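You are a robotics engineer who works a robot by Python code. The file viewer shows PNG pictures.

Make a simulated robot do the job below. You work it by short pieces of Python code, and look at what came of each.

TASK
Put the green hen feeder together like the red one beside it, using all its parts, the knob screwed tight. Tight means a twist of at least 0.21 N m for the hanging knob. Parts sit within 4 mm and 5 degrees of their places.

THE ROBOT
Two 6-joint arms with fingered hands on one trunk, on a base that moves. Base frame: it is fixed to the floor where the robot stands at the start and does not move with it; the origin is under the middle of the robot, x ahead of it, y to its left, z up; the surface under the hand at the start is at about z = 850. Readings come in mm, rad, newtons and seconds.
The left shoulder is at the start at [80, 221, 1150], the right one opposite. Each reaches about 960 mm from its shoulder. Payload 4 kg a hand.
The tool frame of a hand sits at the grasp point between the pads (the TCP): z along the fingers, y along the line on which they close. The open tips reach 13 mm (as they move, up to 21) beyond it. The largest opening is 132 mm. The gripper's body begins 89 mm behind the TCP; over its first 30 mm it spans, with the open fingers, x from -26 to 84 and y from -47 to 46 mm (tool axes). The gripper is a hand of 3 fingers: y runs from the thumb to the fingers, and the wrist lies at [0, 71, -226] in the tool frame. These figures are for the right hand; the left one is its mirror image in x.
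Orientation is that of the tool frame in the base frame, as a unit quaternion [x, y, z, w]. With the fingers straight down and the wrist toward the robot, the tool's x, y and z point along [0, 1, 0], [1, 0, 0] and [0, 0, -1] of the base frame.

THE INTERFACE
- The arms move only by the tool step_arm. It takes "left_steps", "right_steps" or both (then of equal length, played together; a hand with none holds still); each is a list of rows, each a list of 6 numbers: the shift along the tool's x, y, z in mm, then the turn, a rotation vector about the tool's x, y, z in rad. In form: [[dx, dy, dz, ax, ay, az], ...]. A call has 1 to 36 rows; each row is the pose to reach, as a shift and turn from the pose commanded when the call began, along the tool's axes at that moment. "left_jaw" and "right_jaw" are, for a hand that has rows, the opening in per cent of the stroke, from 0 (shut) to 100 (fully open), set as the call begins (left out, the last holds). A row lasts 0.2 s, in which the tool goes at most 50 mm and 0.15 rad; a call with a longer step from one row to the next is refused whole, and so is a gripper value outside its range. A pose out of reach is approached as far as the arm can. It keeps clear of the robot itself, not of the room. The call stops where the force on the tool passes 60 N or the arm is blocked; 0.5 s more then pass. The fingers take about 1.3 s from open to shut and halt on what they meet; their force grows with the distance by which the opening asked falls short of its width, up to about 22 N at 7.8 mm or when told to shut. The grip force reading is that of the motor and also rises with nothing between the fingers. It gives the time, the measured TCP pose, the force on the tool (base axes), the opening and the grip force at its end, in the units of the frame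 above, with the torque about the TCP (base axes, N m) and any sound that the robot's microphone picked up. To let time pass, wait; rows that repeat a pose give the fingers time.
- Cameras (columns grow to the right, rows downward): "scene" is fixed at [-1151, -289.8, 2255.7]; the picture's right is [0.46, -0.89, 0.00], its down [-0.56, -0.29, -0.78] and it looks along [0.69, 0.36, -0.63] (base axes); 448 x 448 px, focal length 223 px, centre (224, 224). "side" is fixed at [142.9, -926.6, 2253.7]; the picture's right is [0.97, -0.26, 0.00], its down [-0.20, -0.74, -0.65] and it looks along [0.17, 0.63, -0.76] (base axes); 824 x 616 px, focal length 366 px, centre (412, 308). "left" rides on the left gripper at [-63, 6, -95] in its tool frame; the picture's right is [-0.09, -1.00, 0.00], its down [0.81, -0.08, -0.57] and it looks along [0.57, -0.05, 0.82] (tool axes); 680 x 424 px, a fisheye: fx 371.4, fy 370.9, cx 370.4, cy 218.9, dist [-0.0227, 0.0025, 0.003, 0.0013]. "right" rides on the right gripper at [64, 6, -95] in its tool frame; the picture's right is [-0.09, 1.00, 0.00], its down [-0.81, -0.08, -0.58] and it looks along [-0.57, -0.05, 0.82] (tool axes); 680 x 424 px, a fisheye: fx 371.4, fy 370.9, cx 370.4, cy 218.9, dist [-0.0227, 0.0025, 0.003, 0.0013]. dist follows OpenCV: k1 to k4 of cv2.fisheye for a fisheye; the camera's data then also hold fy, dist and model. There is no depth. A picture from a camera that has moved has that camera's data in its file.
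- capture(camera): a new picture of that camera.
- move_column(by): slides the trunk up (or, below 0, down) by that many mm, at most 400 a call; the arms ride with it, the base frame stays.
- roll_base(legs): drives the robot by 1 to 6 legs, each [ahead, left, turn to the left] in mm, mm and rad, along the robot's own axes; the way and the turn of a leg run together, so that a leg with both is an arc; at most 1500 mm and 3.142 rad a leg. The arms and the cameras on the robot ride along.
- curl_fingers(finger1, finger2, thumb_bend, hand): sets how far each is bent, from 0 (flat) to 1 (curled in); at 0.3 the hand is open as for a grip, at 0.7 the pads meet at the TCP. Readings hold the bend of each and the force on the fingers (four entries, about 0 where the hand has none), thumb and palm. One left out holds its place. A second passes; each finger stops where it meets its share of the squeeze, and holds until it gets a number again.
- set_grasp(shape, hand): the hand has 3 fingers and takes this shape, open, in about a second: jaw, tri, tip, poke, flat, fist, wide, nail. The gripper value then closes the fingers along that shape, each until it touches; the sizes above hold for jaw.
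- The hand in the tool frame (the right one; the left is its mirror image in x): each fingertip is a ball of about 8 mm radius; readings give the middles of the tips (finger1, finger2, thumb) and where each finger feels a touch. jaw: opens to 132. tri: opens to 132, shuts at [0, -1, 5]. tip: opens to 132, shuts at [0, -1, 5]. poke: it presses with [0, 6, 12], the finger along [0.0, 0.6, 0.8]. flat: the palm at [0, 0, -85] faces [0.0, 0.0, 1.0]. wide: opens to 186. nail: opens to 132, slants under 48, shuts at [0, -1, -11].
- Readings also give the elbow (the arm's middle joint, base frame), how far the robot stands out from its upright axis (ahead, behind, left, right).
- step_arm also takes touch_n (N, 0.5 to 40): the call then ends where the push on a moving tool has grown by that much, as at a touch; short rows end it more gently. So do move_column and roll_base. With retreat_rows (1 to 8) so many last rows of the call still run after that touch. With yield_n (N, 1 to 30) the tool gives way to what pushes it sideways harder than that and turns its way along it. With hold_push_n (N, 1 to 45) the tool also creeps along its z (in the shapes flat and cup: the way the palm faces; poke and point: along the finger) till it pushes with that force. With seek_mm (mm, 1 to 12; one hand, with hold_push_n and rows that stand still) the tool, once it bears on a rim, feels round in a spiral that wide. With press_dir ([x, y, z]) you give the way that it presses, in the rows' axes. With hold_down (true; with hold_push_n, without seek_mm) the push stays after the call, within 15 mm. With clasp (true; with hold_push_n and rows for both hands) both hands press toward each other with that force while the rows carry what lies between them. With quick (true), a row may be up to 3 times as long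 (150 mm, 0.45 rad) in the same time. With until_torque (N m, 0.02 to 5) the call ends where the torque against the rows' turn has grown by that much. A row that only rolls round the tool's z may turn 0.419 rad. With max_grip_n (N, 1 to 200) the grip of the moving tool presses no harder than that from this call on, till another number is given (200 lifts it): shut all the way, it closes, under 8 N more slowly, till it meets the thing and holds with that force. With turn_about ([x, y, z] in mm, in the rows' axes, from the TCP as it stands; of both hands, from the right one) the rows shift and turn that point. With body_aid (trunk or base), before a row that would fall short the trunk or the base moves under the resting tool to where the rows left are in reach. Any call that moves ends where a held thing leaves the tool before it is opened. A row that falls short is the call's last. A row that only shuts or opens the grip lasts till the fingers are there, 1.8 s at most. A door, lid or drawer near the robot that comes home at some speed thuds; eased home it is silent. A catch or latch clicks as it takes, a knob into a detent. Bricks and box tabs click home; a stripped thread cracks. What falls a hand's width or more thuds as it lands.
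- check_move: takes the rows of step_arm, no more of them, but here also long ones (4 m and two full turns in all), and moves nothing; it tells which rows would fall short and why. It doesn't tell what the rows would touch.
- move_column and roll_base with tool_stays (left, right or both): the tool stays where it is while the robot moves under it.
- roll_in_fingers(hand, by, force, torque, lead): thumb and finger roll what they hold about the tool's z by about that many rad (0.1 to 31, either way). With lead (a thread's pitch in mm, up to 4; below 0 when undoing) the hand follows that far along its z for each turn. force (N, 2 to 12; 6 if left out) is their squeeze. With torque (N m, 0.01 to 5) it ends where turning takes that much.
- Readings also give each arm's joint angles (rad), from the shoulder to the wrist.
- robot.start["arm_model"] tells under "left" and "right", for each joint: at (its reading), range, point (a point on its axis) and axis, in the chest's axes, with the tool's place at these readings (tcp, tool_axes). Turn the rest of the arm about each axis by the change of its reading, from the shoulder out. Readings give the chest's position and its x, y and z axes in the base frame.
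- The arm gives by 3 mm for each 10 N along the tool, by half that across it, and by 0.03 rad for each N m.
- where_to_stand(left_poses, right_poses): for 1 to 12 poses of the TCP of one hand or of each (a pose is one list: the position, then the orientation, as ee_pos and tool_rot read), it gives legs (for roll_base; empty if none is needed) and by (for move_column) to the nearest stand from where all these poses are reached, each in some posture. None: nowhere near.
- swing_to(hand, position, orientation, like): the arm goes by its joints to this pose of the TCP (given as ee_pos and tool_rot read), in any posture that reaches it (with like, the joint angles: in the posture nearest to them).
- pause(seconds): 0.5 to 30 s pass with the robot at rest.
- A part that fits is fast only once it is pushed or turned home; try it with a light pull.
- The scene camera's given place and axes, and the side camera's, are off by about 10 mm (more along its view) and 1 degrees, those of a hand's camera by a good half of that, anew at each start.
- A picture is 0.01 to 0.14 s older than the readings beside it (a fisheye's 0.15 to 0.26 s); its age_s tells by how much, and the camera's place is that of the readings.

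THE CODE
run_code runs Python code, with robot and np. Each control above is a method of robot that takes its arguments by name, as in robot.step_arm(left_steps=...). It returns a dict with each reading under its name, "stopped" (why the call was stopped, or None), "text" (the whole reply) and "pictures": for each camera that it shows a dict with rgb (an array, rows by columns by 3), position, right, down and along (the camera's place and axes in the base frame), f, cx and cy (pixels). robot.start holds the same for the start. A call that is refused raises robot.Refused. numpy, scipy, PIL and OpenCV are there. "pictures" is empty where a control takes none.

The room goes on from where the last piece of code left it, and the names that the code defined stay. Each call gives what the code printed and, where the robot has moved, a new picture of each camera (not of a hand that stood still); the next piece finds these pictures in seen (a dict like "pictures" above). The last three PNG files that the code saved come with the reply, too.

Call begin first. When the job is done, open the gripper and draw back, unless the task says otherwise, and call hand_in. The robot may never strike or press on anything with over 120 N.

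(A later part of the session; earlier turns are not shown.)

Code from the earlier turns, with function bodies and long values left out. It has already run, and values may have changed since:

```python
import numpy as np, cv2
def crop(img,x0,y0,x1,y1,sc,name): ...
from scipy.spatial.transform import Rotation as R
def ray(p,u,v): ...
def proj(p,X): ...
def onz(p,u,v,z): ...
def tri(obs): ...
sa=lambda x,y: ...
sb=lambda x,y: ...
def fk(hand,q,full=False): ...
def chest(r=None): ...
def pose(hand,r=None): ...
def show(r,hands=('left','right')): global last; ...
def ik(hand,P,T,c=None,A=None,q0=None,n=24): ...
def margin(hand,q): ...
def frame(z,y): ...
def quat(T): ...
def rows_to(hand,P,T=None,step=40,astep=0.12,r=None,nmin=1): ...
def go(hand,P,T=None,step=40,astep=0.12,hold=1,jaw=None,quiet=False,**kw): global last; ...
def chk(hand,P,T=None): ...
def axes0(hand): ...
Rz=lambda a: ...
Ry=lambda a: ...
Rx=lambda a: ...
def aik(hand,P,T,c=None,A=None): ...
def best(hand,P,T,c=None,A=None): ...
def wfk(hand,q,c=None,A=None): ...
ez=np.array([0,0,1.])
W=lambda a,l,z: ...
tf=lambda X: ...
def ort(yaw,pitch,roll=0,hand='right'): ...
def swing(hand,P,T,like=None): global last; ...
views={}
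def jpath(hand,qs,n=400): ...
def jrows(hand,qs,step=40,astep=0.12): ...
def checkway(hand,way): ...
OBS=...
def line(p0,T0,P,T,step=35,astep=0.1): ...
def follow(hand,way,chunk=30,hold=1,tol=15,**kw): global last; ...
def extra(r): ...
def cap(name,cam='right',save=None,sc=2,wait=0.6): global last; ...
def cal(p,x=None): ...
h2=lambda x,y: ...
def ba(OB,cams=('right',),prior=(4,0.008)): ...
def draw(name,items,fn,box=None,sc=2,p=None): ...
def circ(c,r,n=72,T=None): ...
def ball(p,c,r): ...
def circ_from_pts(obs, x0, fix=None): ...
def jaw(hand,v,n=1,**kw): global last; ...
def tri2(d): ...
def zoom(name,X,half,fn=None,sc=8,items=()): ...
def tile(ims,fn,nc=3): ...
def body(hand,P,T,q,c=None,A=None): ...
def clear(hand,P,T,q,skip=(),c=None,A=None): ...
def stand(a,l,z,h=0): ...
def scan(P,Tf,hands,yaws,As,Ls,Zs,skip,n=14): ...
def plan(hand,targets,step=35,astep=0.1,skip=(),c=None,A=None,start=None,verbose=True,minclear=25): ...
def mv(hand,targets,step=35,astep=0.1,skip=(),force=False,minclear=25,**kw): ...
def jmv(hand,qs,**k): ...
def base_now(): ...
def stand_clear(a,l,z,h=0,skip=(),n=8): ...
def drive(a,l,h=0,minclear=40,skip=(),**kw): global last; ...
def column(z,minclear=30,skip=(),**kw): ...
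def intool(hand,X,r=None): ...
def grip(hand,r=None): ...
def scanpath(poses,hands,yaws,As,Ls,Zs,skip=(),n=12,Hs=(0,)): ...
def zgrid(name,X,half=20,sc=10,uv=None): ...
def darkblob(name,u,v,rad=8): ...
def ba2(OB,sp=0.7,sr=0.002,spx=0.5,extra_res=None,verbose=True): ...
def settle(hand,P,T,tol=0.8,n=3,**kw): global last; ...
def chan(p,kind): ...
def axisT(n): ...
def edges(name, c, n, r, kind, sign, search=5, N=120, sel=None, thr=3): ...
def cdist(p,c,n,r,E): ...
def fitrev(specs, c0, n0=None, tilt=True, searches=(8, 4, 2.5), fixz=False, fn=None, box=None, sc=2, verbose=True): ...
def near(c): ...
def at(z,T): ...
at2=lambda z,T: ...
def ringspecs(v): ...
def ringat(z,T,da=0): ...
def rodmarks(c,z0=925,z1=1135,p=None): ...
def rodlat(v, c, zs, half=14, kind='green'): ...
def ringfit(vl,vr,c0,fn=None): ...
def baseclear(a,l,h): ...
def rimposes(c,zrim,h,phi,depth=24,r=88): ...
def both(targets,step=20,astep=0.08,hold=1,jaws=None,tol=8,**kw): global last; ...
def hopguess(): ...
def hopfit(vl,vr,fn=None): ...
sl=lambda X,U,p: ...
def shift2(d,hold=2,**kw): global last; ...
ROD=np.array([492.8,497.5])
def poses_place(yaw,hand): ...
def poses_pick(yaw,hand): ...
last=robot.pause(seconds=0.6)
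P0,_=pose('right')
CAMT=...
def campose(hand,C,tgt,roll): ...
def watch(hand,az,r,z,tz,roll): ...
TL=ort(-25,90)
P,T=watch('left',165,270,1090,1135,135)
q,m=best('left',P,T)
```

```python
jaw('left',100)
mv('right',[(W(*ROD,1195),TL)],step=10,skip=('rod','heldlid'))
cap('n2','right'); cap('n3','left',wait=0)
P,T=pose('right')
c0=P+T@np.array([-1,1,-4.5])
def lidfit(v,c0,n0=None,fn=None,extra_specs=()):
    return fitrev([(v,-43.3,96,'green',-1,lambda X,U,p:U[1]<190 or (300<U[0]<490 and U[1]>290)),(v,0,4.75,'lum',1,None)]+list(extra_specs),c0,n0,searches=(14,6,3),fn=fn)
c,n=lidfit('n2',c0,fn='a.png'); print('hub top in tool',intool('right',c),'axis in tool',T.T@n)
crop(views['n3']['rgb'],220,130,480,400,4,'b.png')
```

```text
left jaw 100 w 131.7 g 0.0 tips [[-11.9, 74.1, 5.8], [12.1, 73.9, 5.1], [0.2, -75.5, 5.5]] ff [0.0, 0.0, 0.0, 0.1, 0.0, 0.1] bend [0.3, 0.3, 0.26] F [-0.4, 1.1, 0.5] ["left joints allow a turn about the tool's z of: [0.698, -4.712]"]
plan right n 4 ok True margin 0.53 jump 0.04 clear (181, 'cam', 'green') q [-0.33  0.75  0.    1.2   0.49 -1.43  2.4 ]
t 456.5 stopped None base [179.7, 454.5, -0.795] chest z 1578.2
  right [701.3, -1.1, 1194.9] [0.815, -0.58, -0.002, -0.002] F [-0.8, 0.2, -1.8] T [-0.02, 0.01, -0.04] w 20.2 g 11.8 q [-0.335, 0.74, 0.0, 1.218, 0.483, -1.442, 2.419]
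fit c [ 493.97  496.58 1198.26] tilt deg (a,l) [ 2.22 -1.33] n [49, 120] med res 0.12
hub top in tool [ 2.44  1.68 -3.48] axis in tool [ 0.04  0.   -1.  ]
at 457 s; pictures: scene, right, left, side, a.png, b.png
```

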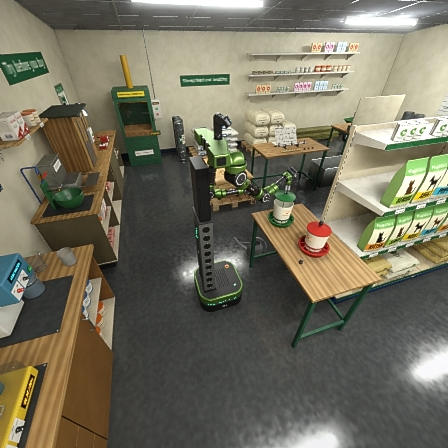

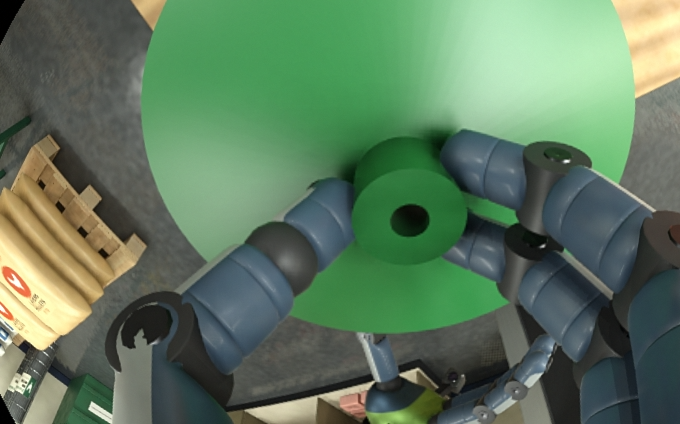

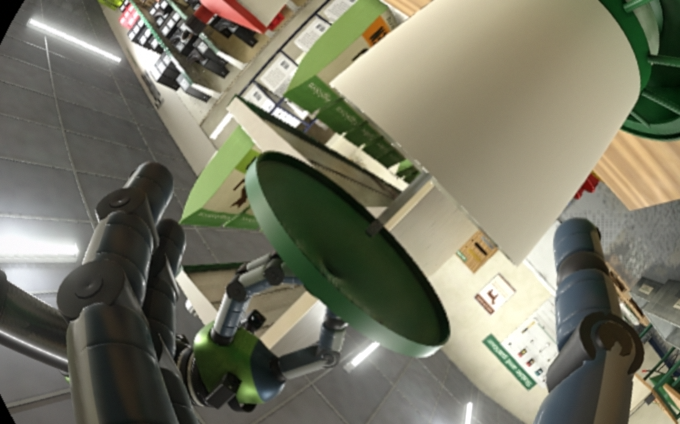

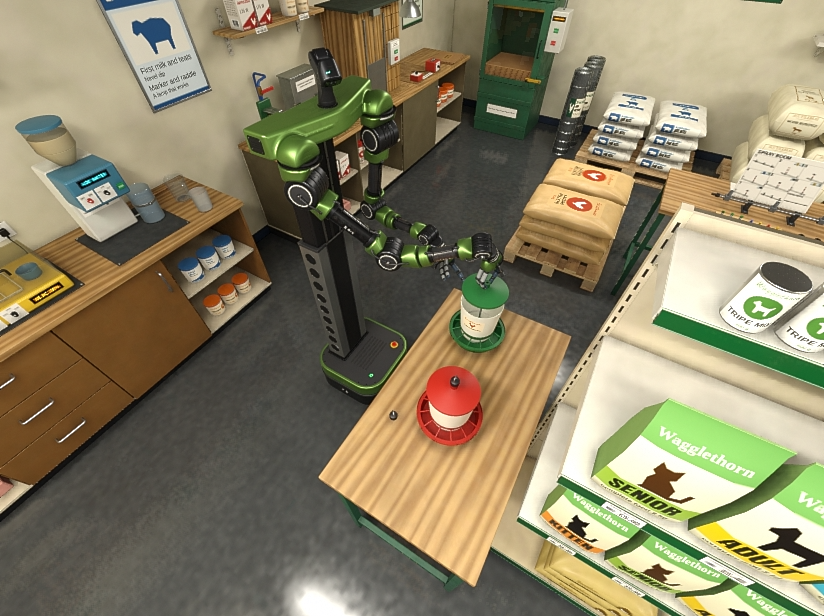

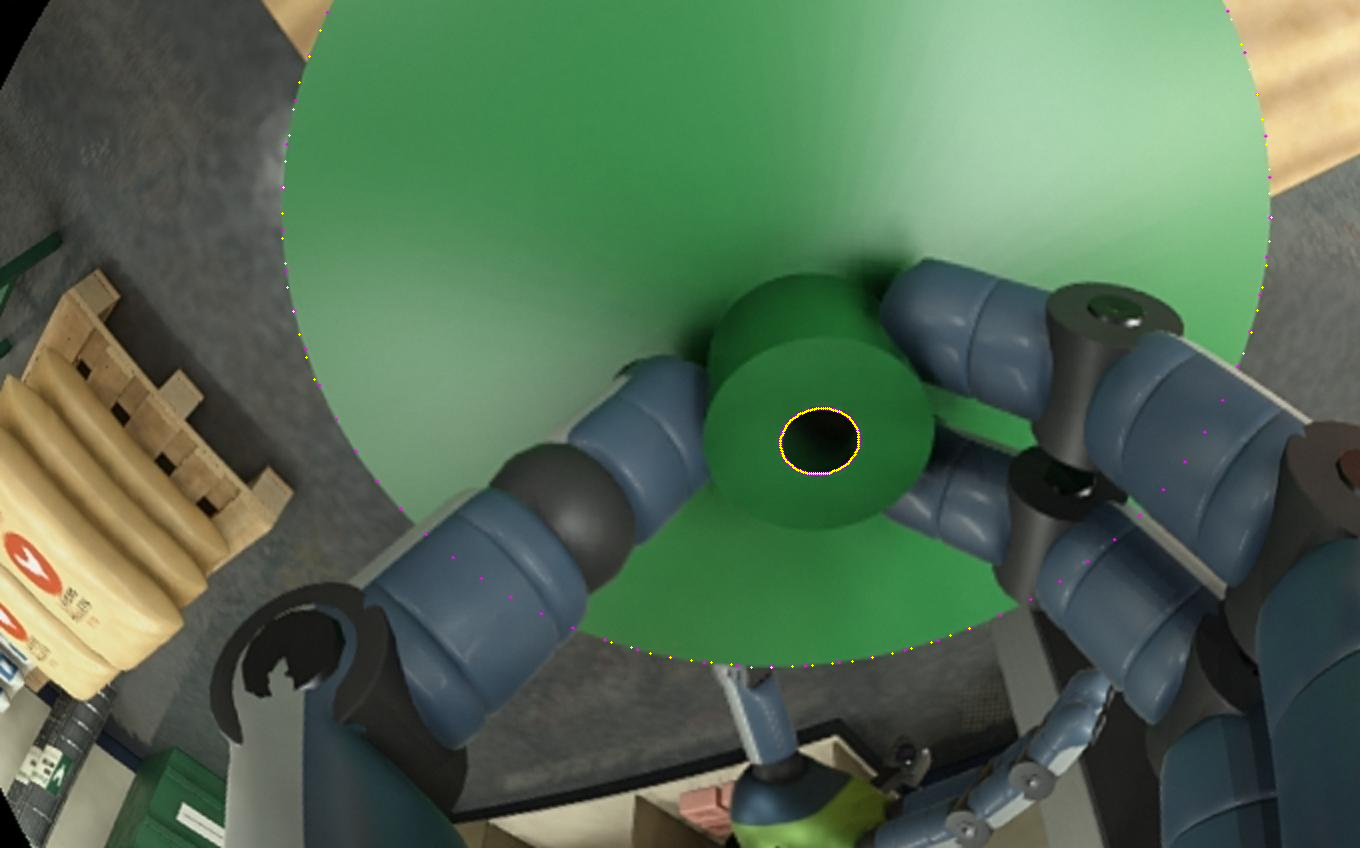

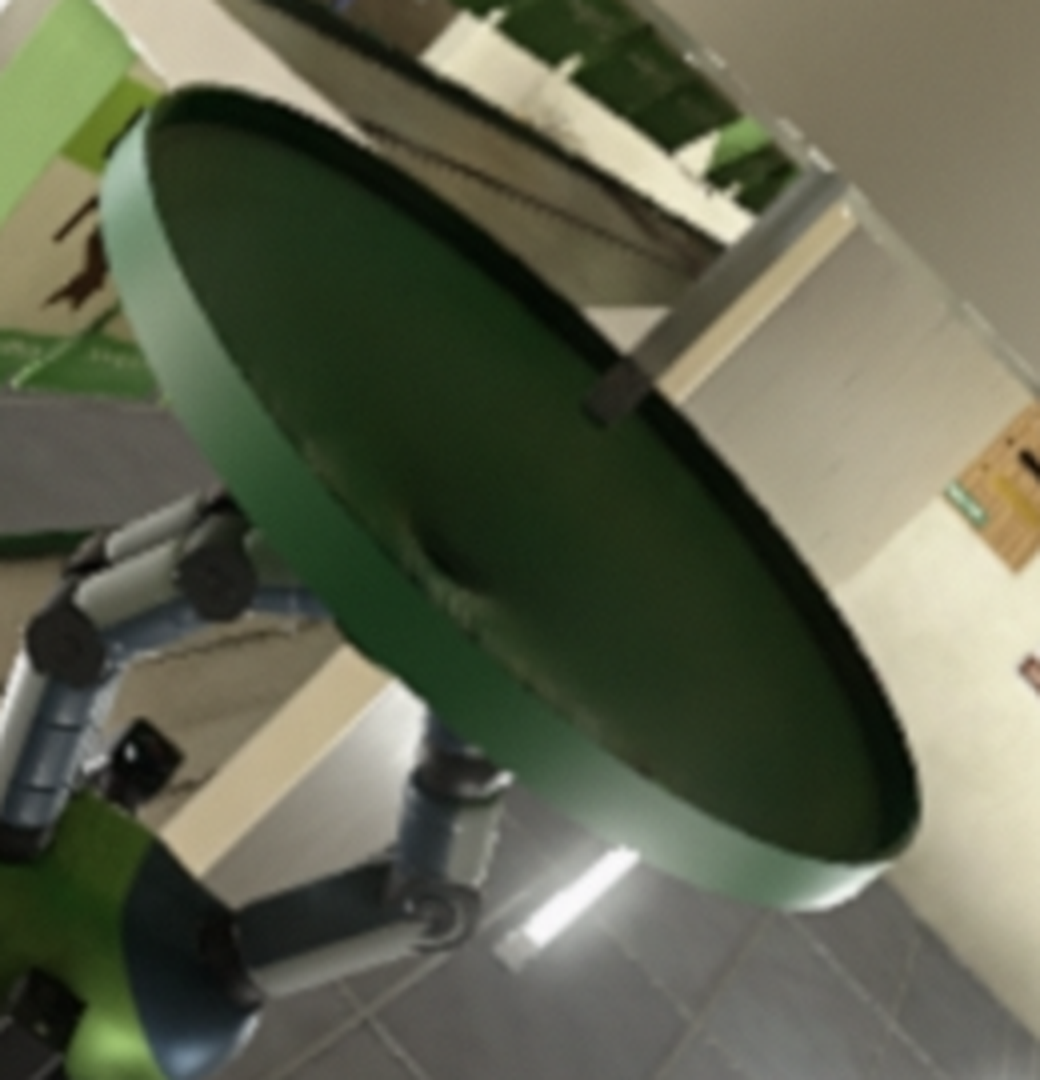

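```python
def level(c,n,tgt,hand='right'):
    P,T=pose(hand); w=np.cross(n,ez); Rm=R.from_rotvec(w/np.linalg.norm(w)*np.arcsin(np.linalg.norm(w))).as_matrix()
    return tgt+Rm@(P-c),Rm@T
Pn,TL2=level(c,n,W(*ROD,1198))
mv('right',[(Pn,TL2)],step=10,skip=('rod','heldlid')); settle('right',Pn,TL2)
cap('n4','right',wait=0); cap('n5','left',wait=0)
P,T=pose('right')
c,n=lidfit('n4',P+T@np.array([2.4,1.7,-3.5]),T@np.array([0.04,0,-1]))
rodpts=np.array([W(*ROD,z) for z in np.arange(1080,1139,3)])
draw('n5',[(circ(c-n*53.3,96,90,axisT(n)),(255,0,255)),(circ(c-n*43.3,96,90,axisT(n)),(255,255,0)),(circ(c-n*22,4.75,16,axisT(n)),(0,255,255)),(rodpts,(255,0,0)),(circ(W(*ROD,1079),91.6,90),(0,0,255))],'a.png',box=(220,60,560,400),sc=3.5)
```

```text
plan right n 1 ok True margin 0.59 jump 0.03 clear (183, 'cam', 'green') q [-0.35  0.73  0.    1.23  0.45 -1.42  2.41]
t 457.8 stopped None base [179.7, 454.5, -0.795] chest z 1578.2
  right [701.0, -0.7, 1195.0] [0.815, -0.579, 0.015, 0.012] F [-0.8, 0.9, -1.0] T [-0.01, -0.02, 0.04] w 20.2 g 12.0 q [-0.347, 0.721, 0.0, 1.257, 0.449, -1.431, 2.412]
settle err [0.04 0.   0.28] [ 0.44 -0.32  0.17]
fit c [ 492.52  498.84 1199.51] tilt deg (a,l) [-1.45  0.63] n [50, 120] med res 0.14
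at 462 s; pictures: scene, side, a.png
```

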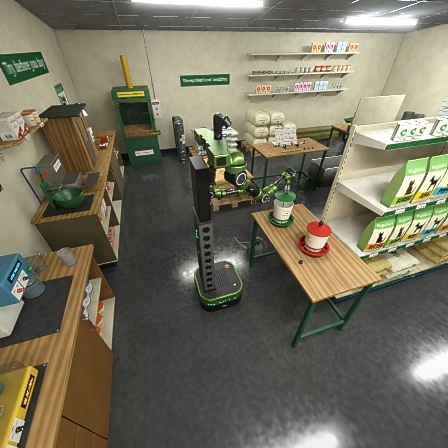

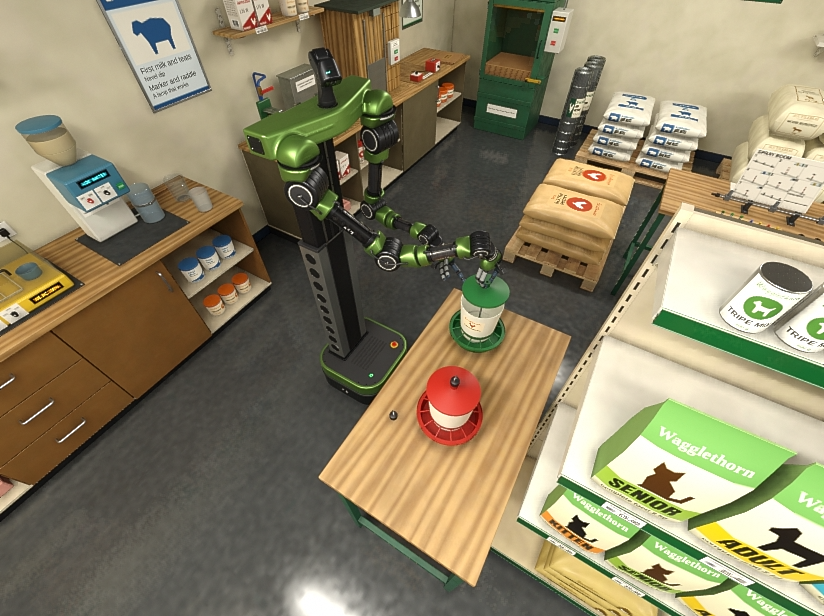

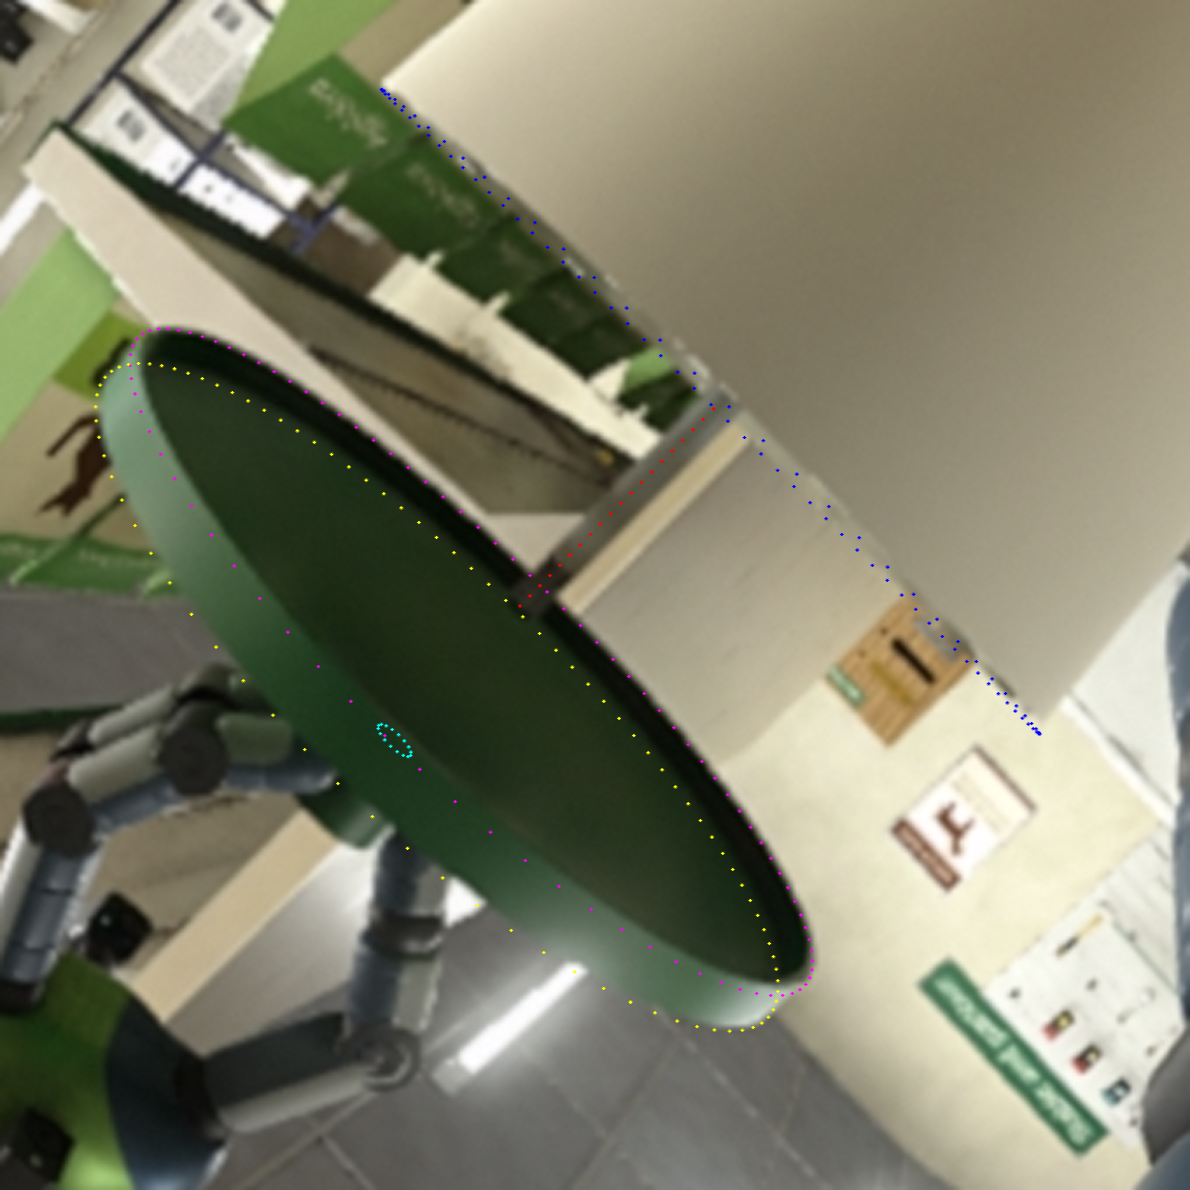

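```python
def sidefit(v,c,n,fn=None):
    far=lambda X,U,p: (X-c)@(c-p['position'])/np.linalg.norm(c-p['position'])>-45
    near=lambda X,U,p: (X-c)@(c-p['position'])/np.linalg.norm(c-p['position'])<-25
    return fitrev([(v,-53.3,96,'lum',1,far),(v,-43.3,96,'lum',0,near)],c,n,searches=(5,3,2),fn=fn)
c5,n5=sidefit('n5',c,n)
o,d=rodlat('n5',W(*ROD,1100),np.arange(1085,1125,4.),half=9,kind='lum'); print(o.round(1),tf(d))
way=[watch('left',az,270,1090,1135,135) for az in (150,135,120,108)]
mv('left',way,minclear=40)
cap('n6','left')
c6,n6=sidefit('n6',c,n)
o,d=rodlat('n6',W(*ROD,1100),np.arange(1085,1125,4.),half=9,kind='lum'); print(o.round(1),tf(d))
def showside(v,c,n,fn):
    draw(v,[(circ(c-n*53.3,96,90,axisT(n)),(255,0,255)),(circ(c-n*43.3,96,90,axisT(n)),(255,255,0)),(circ(c-n*22,4.75,16,axisT(n)),(0,255,255)),(rodmarks(W(*ROD,0),1082,1139,cal(views[v])),(255,0,0)),(circ(W(*ROD,1079),91.6,90),(0,0,255))],fn,box=(220,60,560,400),sc=3.5)
showside('n6',c6,n6,'a.png'); showside('n5',c5,n5,'b.png')
```

```text
fit c [ 493.59  498.52 1199.05] tilt deg (a,l) [-1.5   0.65] n [70, 40] med res 0.14
[ 0.3  0.3  0.5  0.4  0.2  0.2  0.2 -0.   0.5  0.4] [0.24 0.97 0.  ]
plan left n 12 ok True margin 0.33 jump 0.29 clear (129, 'palm', 'heldlid') q [ 0.33  0.54  0.    0.94  0.91 -1.35 -2.67]
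t 464.8 stopped None base [179.7, 454.5, -0.795] chest z 1578.7
  left [771.0, 138.9, 1105.3] [-0.504, 0.613, 0.016, -0.608] F [-0.5, 0.2, 0.0] T [-0.01, 0.01, 0.03] w 131.7 g 0.2 q [0.333, 0.527, 0.0, 0.97, 0.922, -1.361, -2.669]
fit c [ 493.37  498.06 1198.28] tilt deg (a,l) [-1.25  0.53] n [66, 40] med res 0.13
[-4.4  2.7 -0.6 -0.1 -2.1 -0.8  5.  -1.6 -0.3 -0.3] [0.95 0.33 0.  ]
at 465 s; pictures: scene, left, side, a.png, b.png
```

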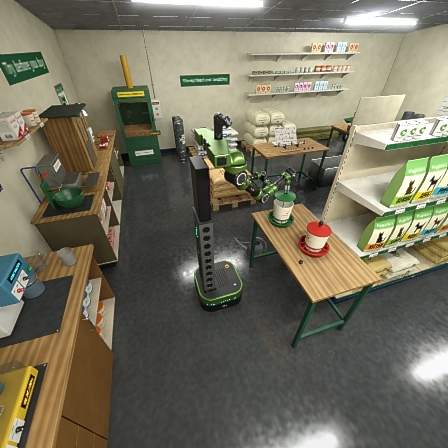

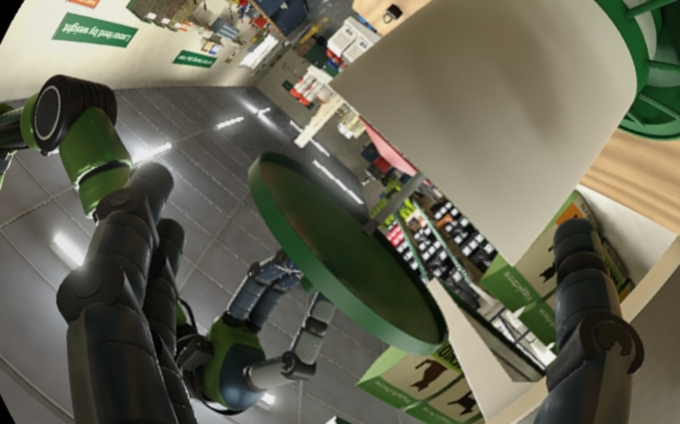

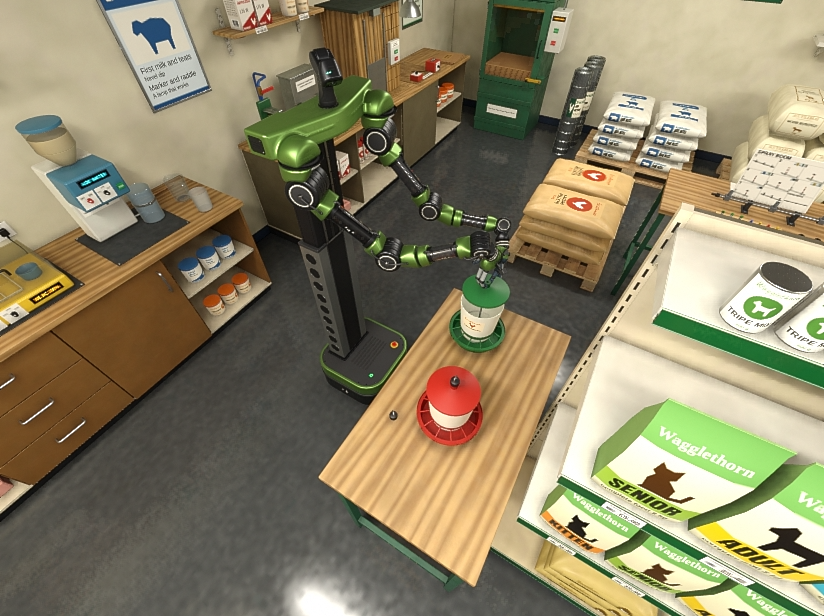

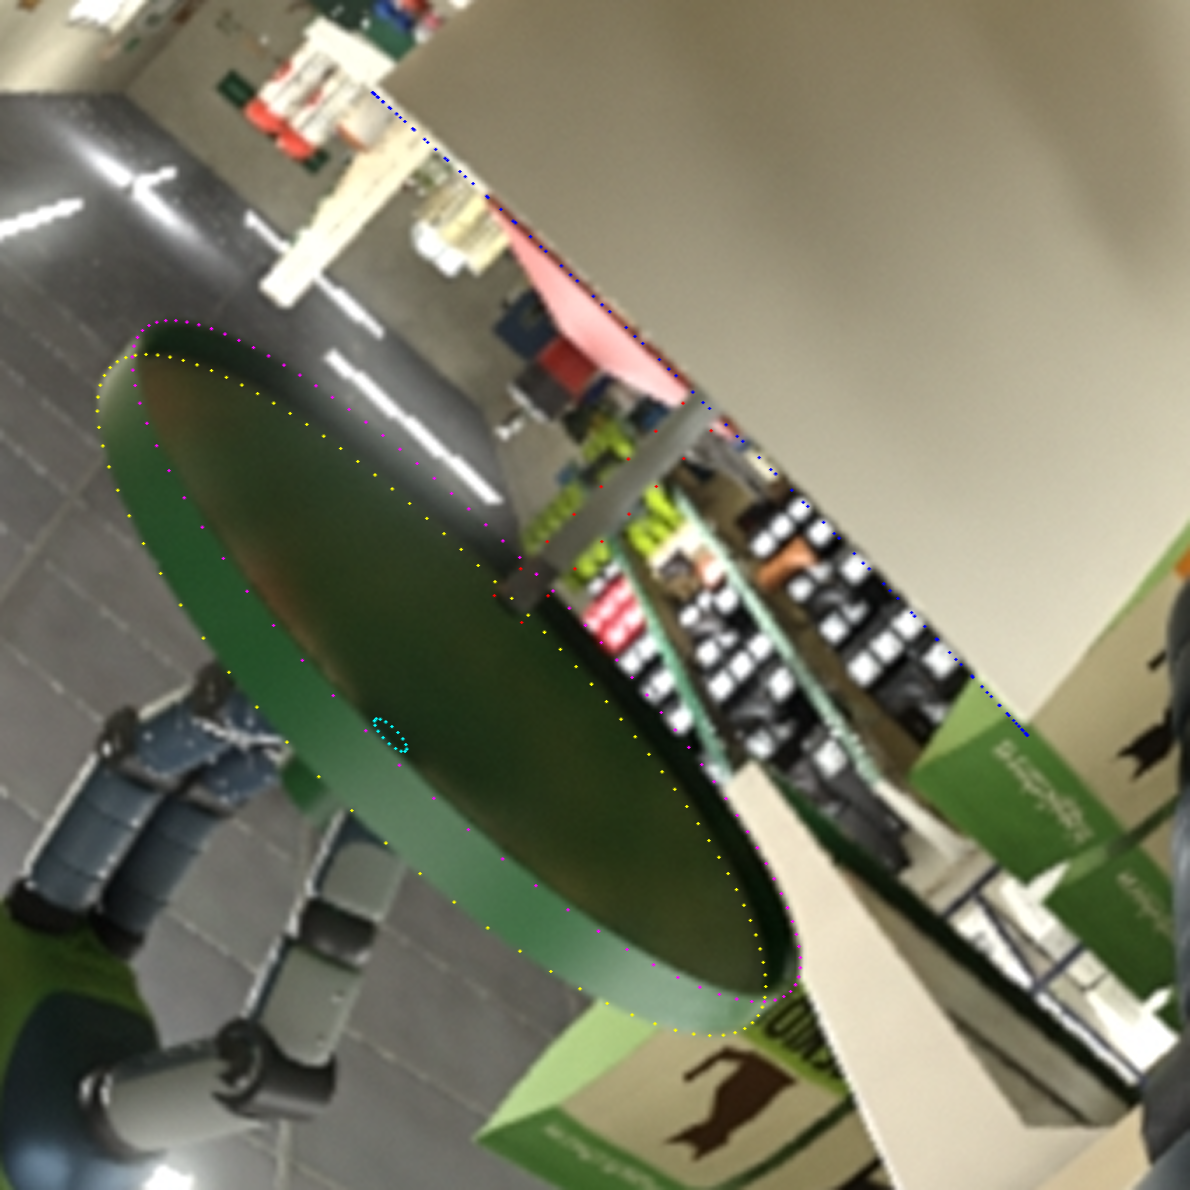

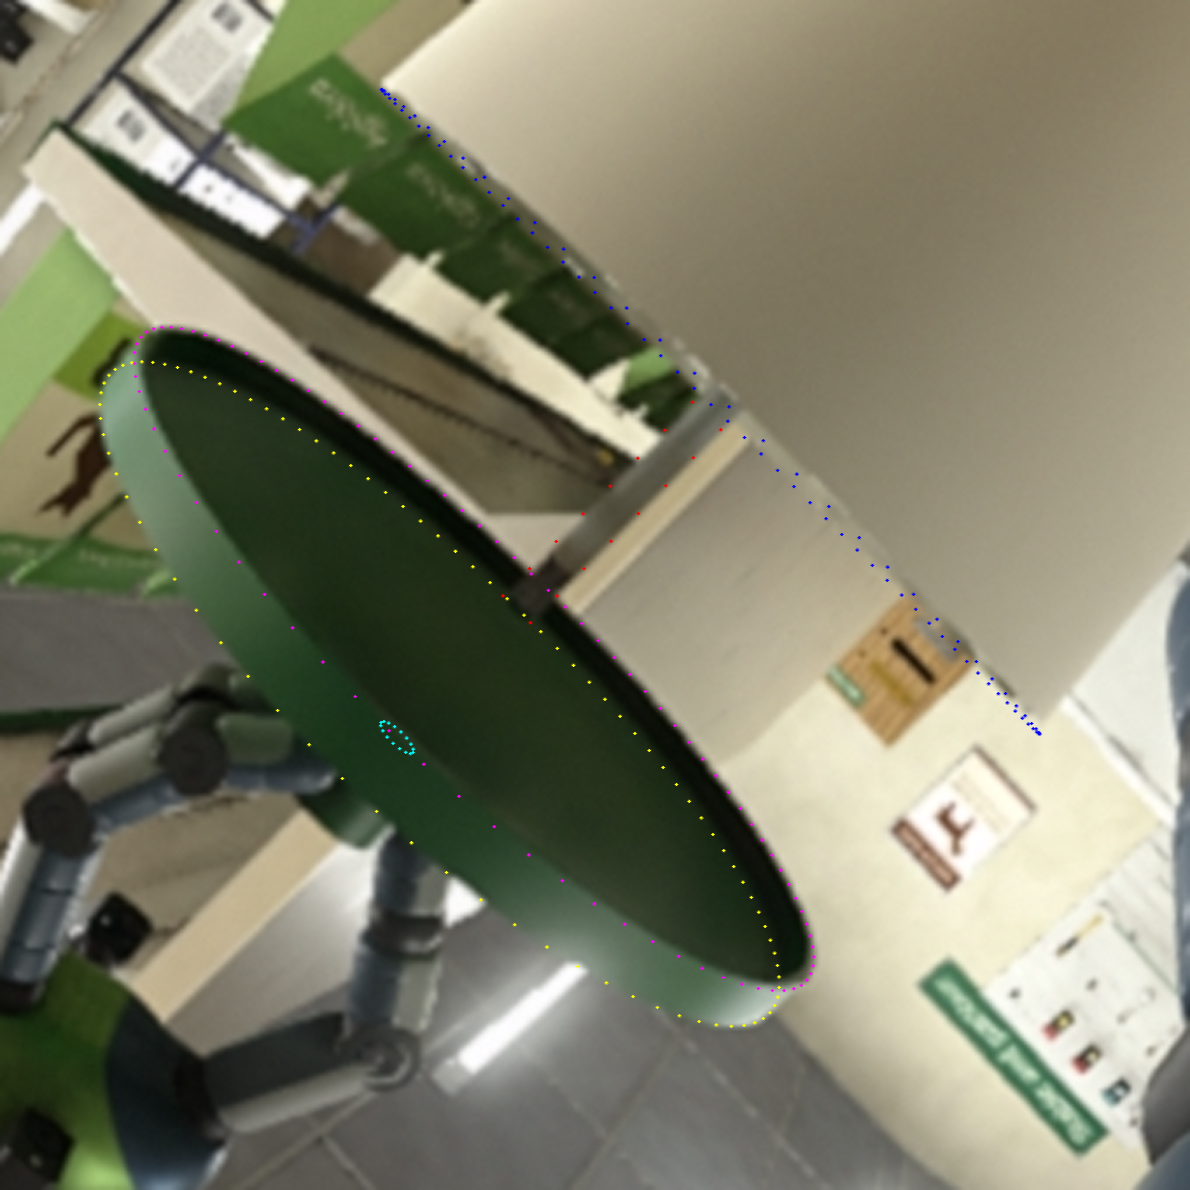

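```python
cm=(c5+c6)/2; nm=(n5+n6)/2; nm/=np.linalg.norm(nm)
nh=nm*0.7+ez*0.3; nh/=np.linalg.norm(nh)
Pn,TL3=level(cm-nm*20,nh,W(*ROD,1150))   # bore entrance 12 mm over the tip
mv('right',[(Pn,TL3)],step=8,skip=('rod','heldlid'),touch_n=2.5)
cap('n7','left'); cap('n8','right',wait=0)
P,T=pose('right'); print(tf(P),tf(Pn))
c,n=lidfit('n8',P+T@np.array([1.4,1.7,-4.]),T@np.array([0.02,0,-1]))
c7,n7=sidefit('n7',c,n); showside('n7',c7,n7,'a.png'); grip('right')
```

```text
plan right n 4 ok True margin 0.60 jump 0.04 clear (154, 'cam', 'green') q [-0.34  0.71  0.    1.18  0.47 -1.36  2.39]
t 466.9 stopped None base [179.7, 454.5, -0.795] chest z 1578.7
  right [702.9, -0.5, 1166.9] [0.815, -0.579, 0.01, 0.007] F [-0.5, 0.5, -0.3] T [0.0, 0.0, 0.01] w 21.0 g 11.7 q [-0.347, 0.7, 0.0, 1.21, 0.463, -1.377, 2.388]
[ 492.95  500.93 1166.9 ] [ 491.    500.72 1166.69]
fit c [ 492.17  498.5  1170.81] tilt deg (a,l) [-0.53  0.46] n [49, 120] med res 0.12
fit c [ 493.25  496.33 1170.29] tilt deg (a,l) [-0.66  0.3 ] n [62, 38] med res 0.2
right w 21.0 g 11.8 tips [[11.6, 17.1, 4.4], [-12.4, 15.0, 5.1], [-0.4, -19.3, 3.5]] ff [4.7, 5.9, 0.0, 0.0, 9.7, 0.0] touch [[9.2, 11.4, 3.5], [-9.1, 10.2, 5.5], [1.9, -12.8, 3.5]] F [0.09, 0.32, -0.78] T [0.03, -0.01, -0.02]
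at 468 s; pictures: scene, right, side, a.png
```

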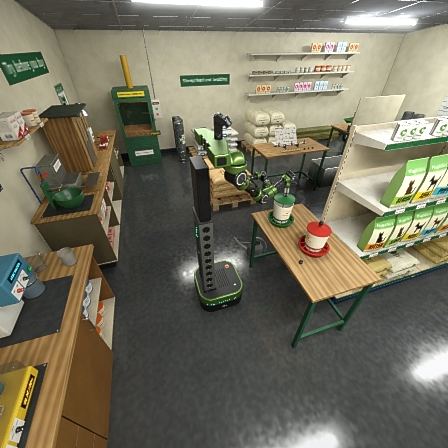

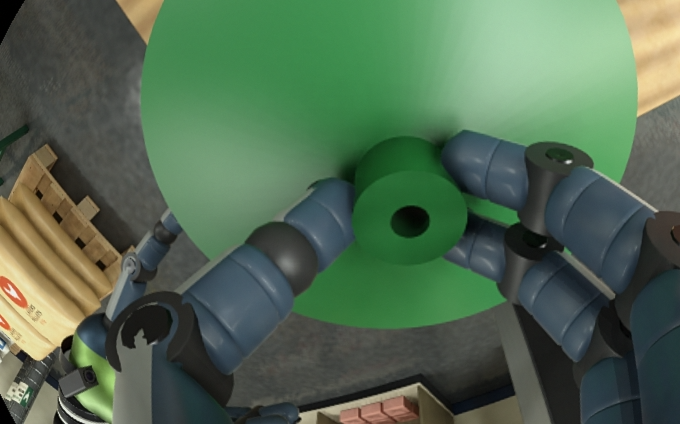

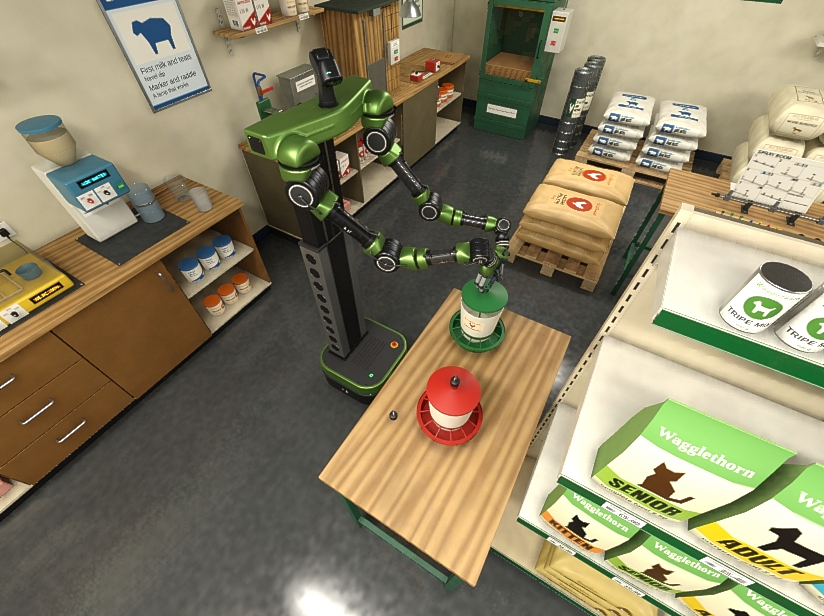

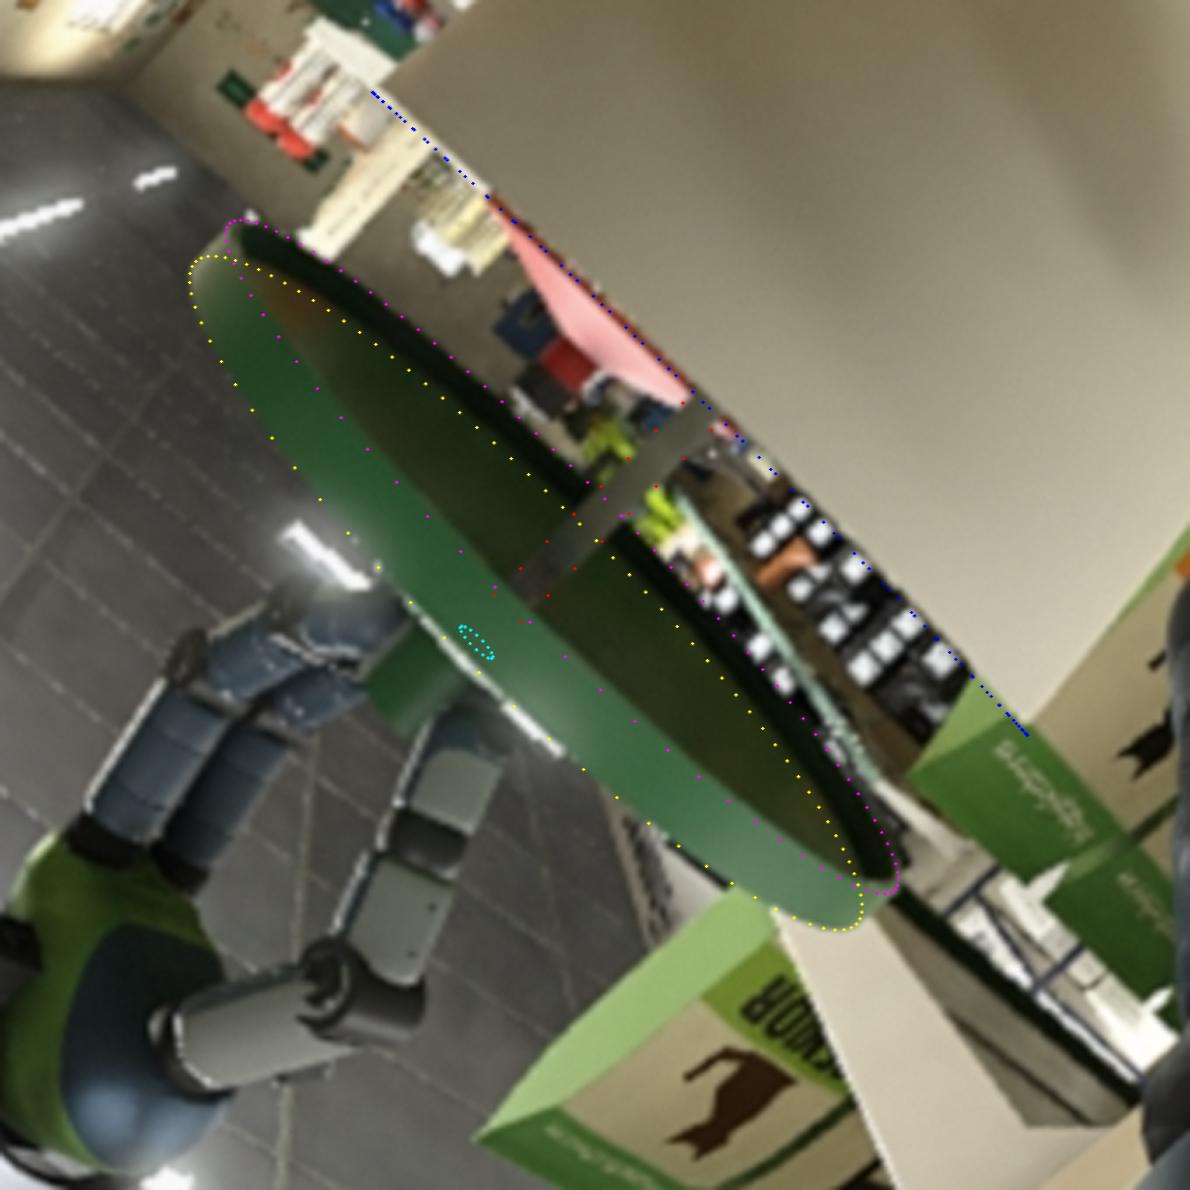

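```python
def rel(hand,d,step=3,hold=1,**kw):
    global last
    P,T=pose(hand); n_=max(1,int(np.ceil(np.linalg.norm(d)/step))); rows=[np.r_[T.T@d*(i+1)/n_,0,0,0].tolist() for i in range(n_)]
    r=robot.step_arm(**{hand+'_steps':rows+[rows[-1]]*hold},**kw); last=r; show(r,(hand,)); print(tf(pose(hand)[0]),[l for l in extra(r) if 'joints allow' not in l]); return r
r=rel('right',-ez*33,touch_n=2.5)
cap('n9','left'); cap('n10','right',wait=0,save='b.png'); grip('right')
P,T=pose('right')
c,n=lidfit('n10',P+T@np.array([1.4,1.7,-4.]),T@np.array([0.02,0,-1]))
showside('n9',c,n,'a.png')
```

```text
t 470.4 stopped None base [179.7, 454.5, -0.795] chest z 1578.7
  right [699.8, 0.7, 1134.0] [0.815, -0.579, 0.007, 0.005] F [-0.4, 0.0, -0.8] T [-0.01, 0.02, -0.03] w 20.2 g 11.9 q [-0.346, 0.682, 0.0, 1.143, 0.475, -1.309, 2.353]
[ 490.06  499.56 1134.  ] []
right w 20.2 g 11.7 tips [[11.7, 17.7, 4.6], [-12.4, 15.0, 5.1], [-0.4, -19.3, 3.5]] ff [4.5, 6.5, 0.0, 0.0, 9.9, 0.1] touch [[9.2, 12.2, 4.4], [-8.3, 10.3, 5.4], [0.7, -12.9, 4.0]] F [0.01, -0.33, -1.04] T [0.0, 0.01, -0.03]
fit c [ 492.19  498.24 1137.52] tilt deg (a,l) [ 0.35 -0.35] n [49, 82] med res 0.15
at 471 s; pictures: scene, right, side, b.png, a.png
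```

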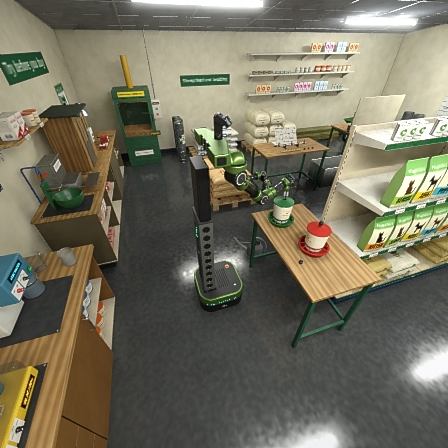

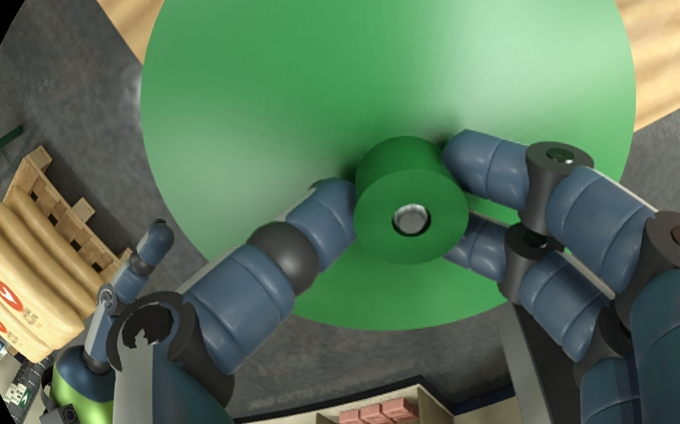

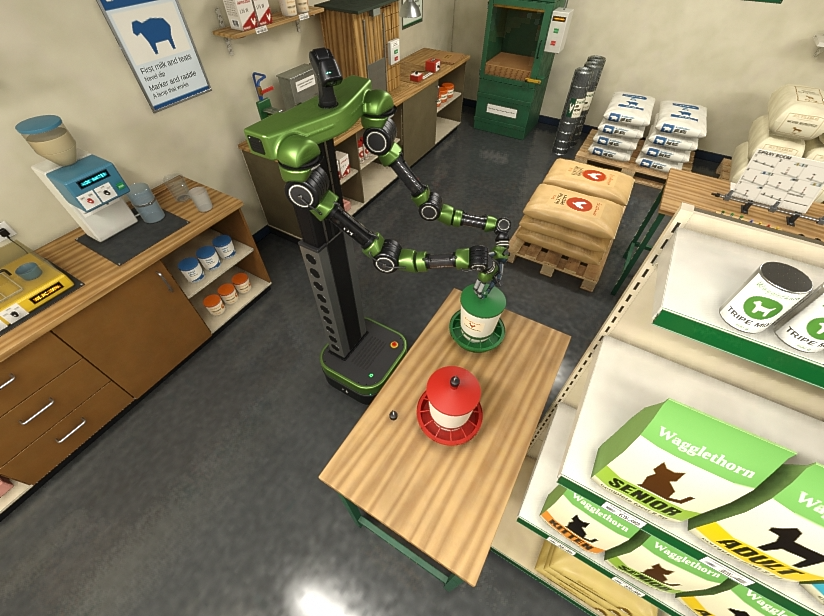

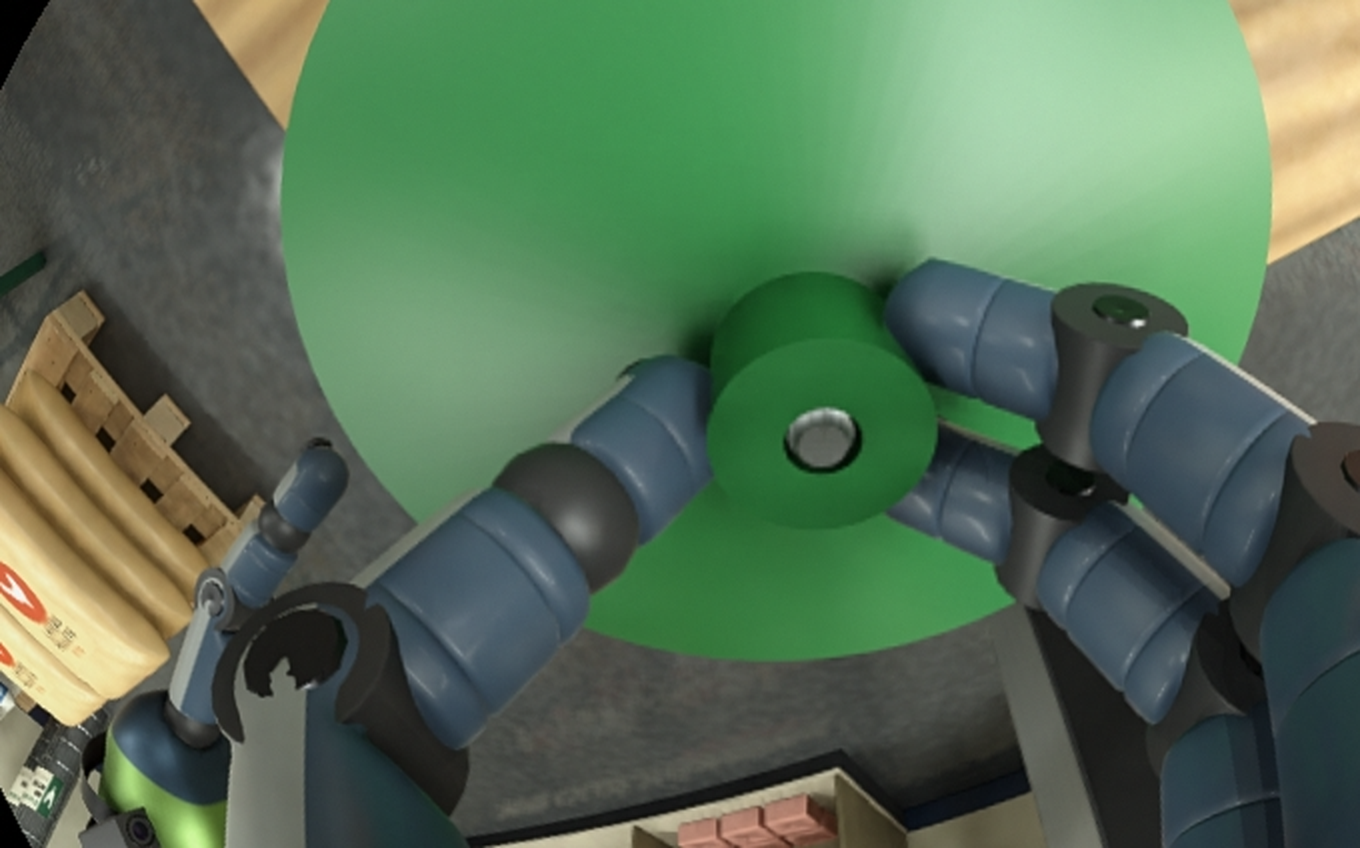

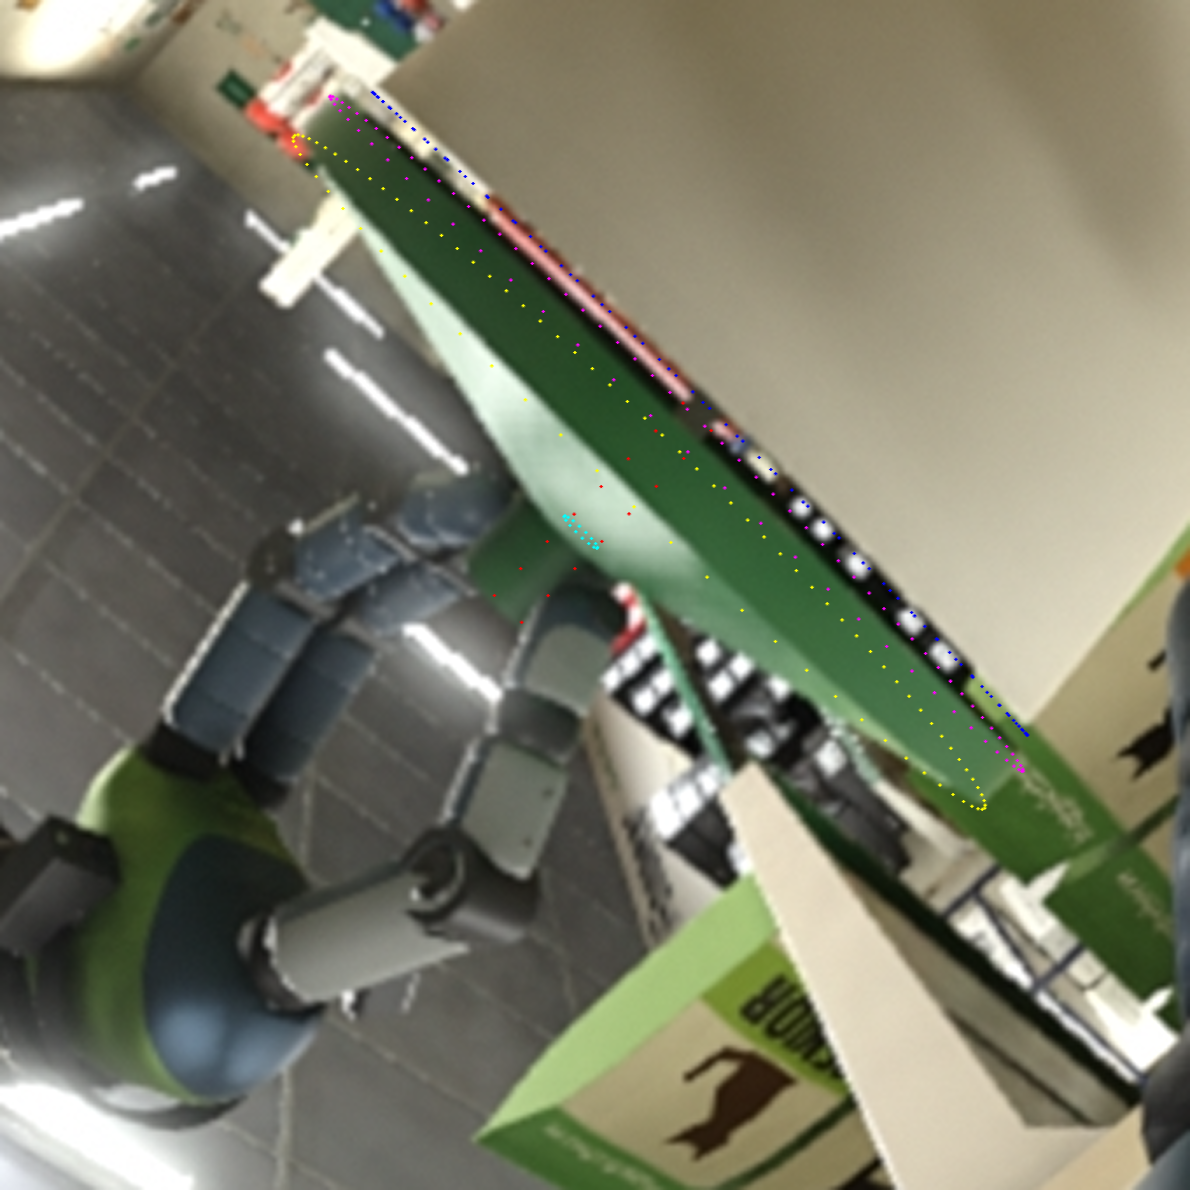

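```python
r=rel('right',-ez*20,step=1.5,touch_n=2.5)
cap('n11','left'); cap('n12','right',wait=0,save='b.png'); grip('right')
P,T=pose('right')
c,n=fitrev([('n12',-43.3,96,'green',-1,lambda X,U,p:U[1]<190 or (300<U[0]<490 and U[1]>290)),('n12',0,14,'lum',0,None)],P+T@np.array([1.4,1.7,-4.]),T@np.array([0.02,0,-1]),searches=(8,4,3))
showside('n11',c,n,'a.png')
```

```text
t 473.9 stopped stopped in row 12 (right hand): the force on the tool changed by as much as was asked; the commanded pose now lies on the row's line, as far along as the tool got base [179.7, 454.5, -0.795] chest z 1578.6
  right [700.8, -0.8, 1118.8] [0.815, -0.579, 0.007, 0.005] F [-0.1, 0.3, 1.2] T [-0.02, 0.0, -0.03] w 20.4 g 12.3 q [-0.344, 0.679, 0.0, 1.112, 0.48, -1.278, 2.335]
[ 491.83  499.22 1118.8 ] ["stopped in row 12 (right hand): the force on the tool changed by as much as was asked; the commanded pose now lies on the row's line, as far along as the tool got"]
right w 20.5 g 12.3 tips [[11.7, 17.7, 4.6], [-12.2, 16.0, 4.1], [-0.4, -19.3, 3.5]] ff [4.8, 6.7, 0.0, 0.0, 9.9, 0.1] touch [[9.2, 12.1, 4.9], [-9.2, 10.2, 4.9], [0.9, -11.7, 3.8]] F [-0.04, -0.06, 0.55] T [0.0, 0.01, 0.02]
fit c [ 492.19  497.78 1124.48] tilt deg (a,l) [ 0.1  -0.07] n [49, 91] med res 0.14
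at 474 s; pictures: scene, right, side, b.png, a.png
```

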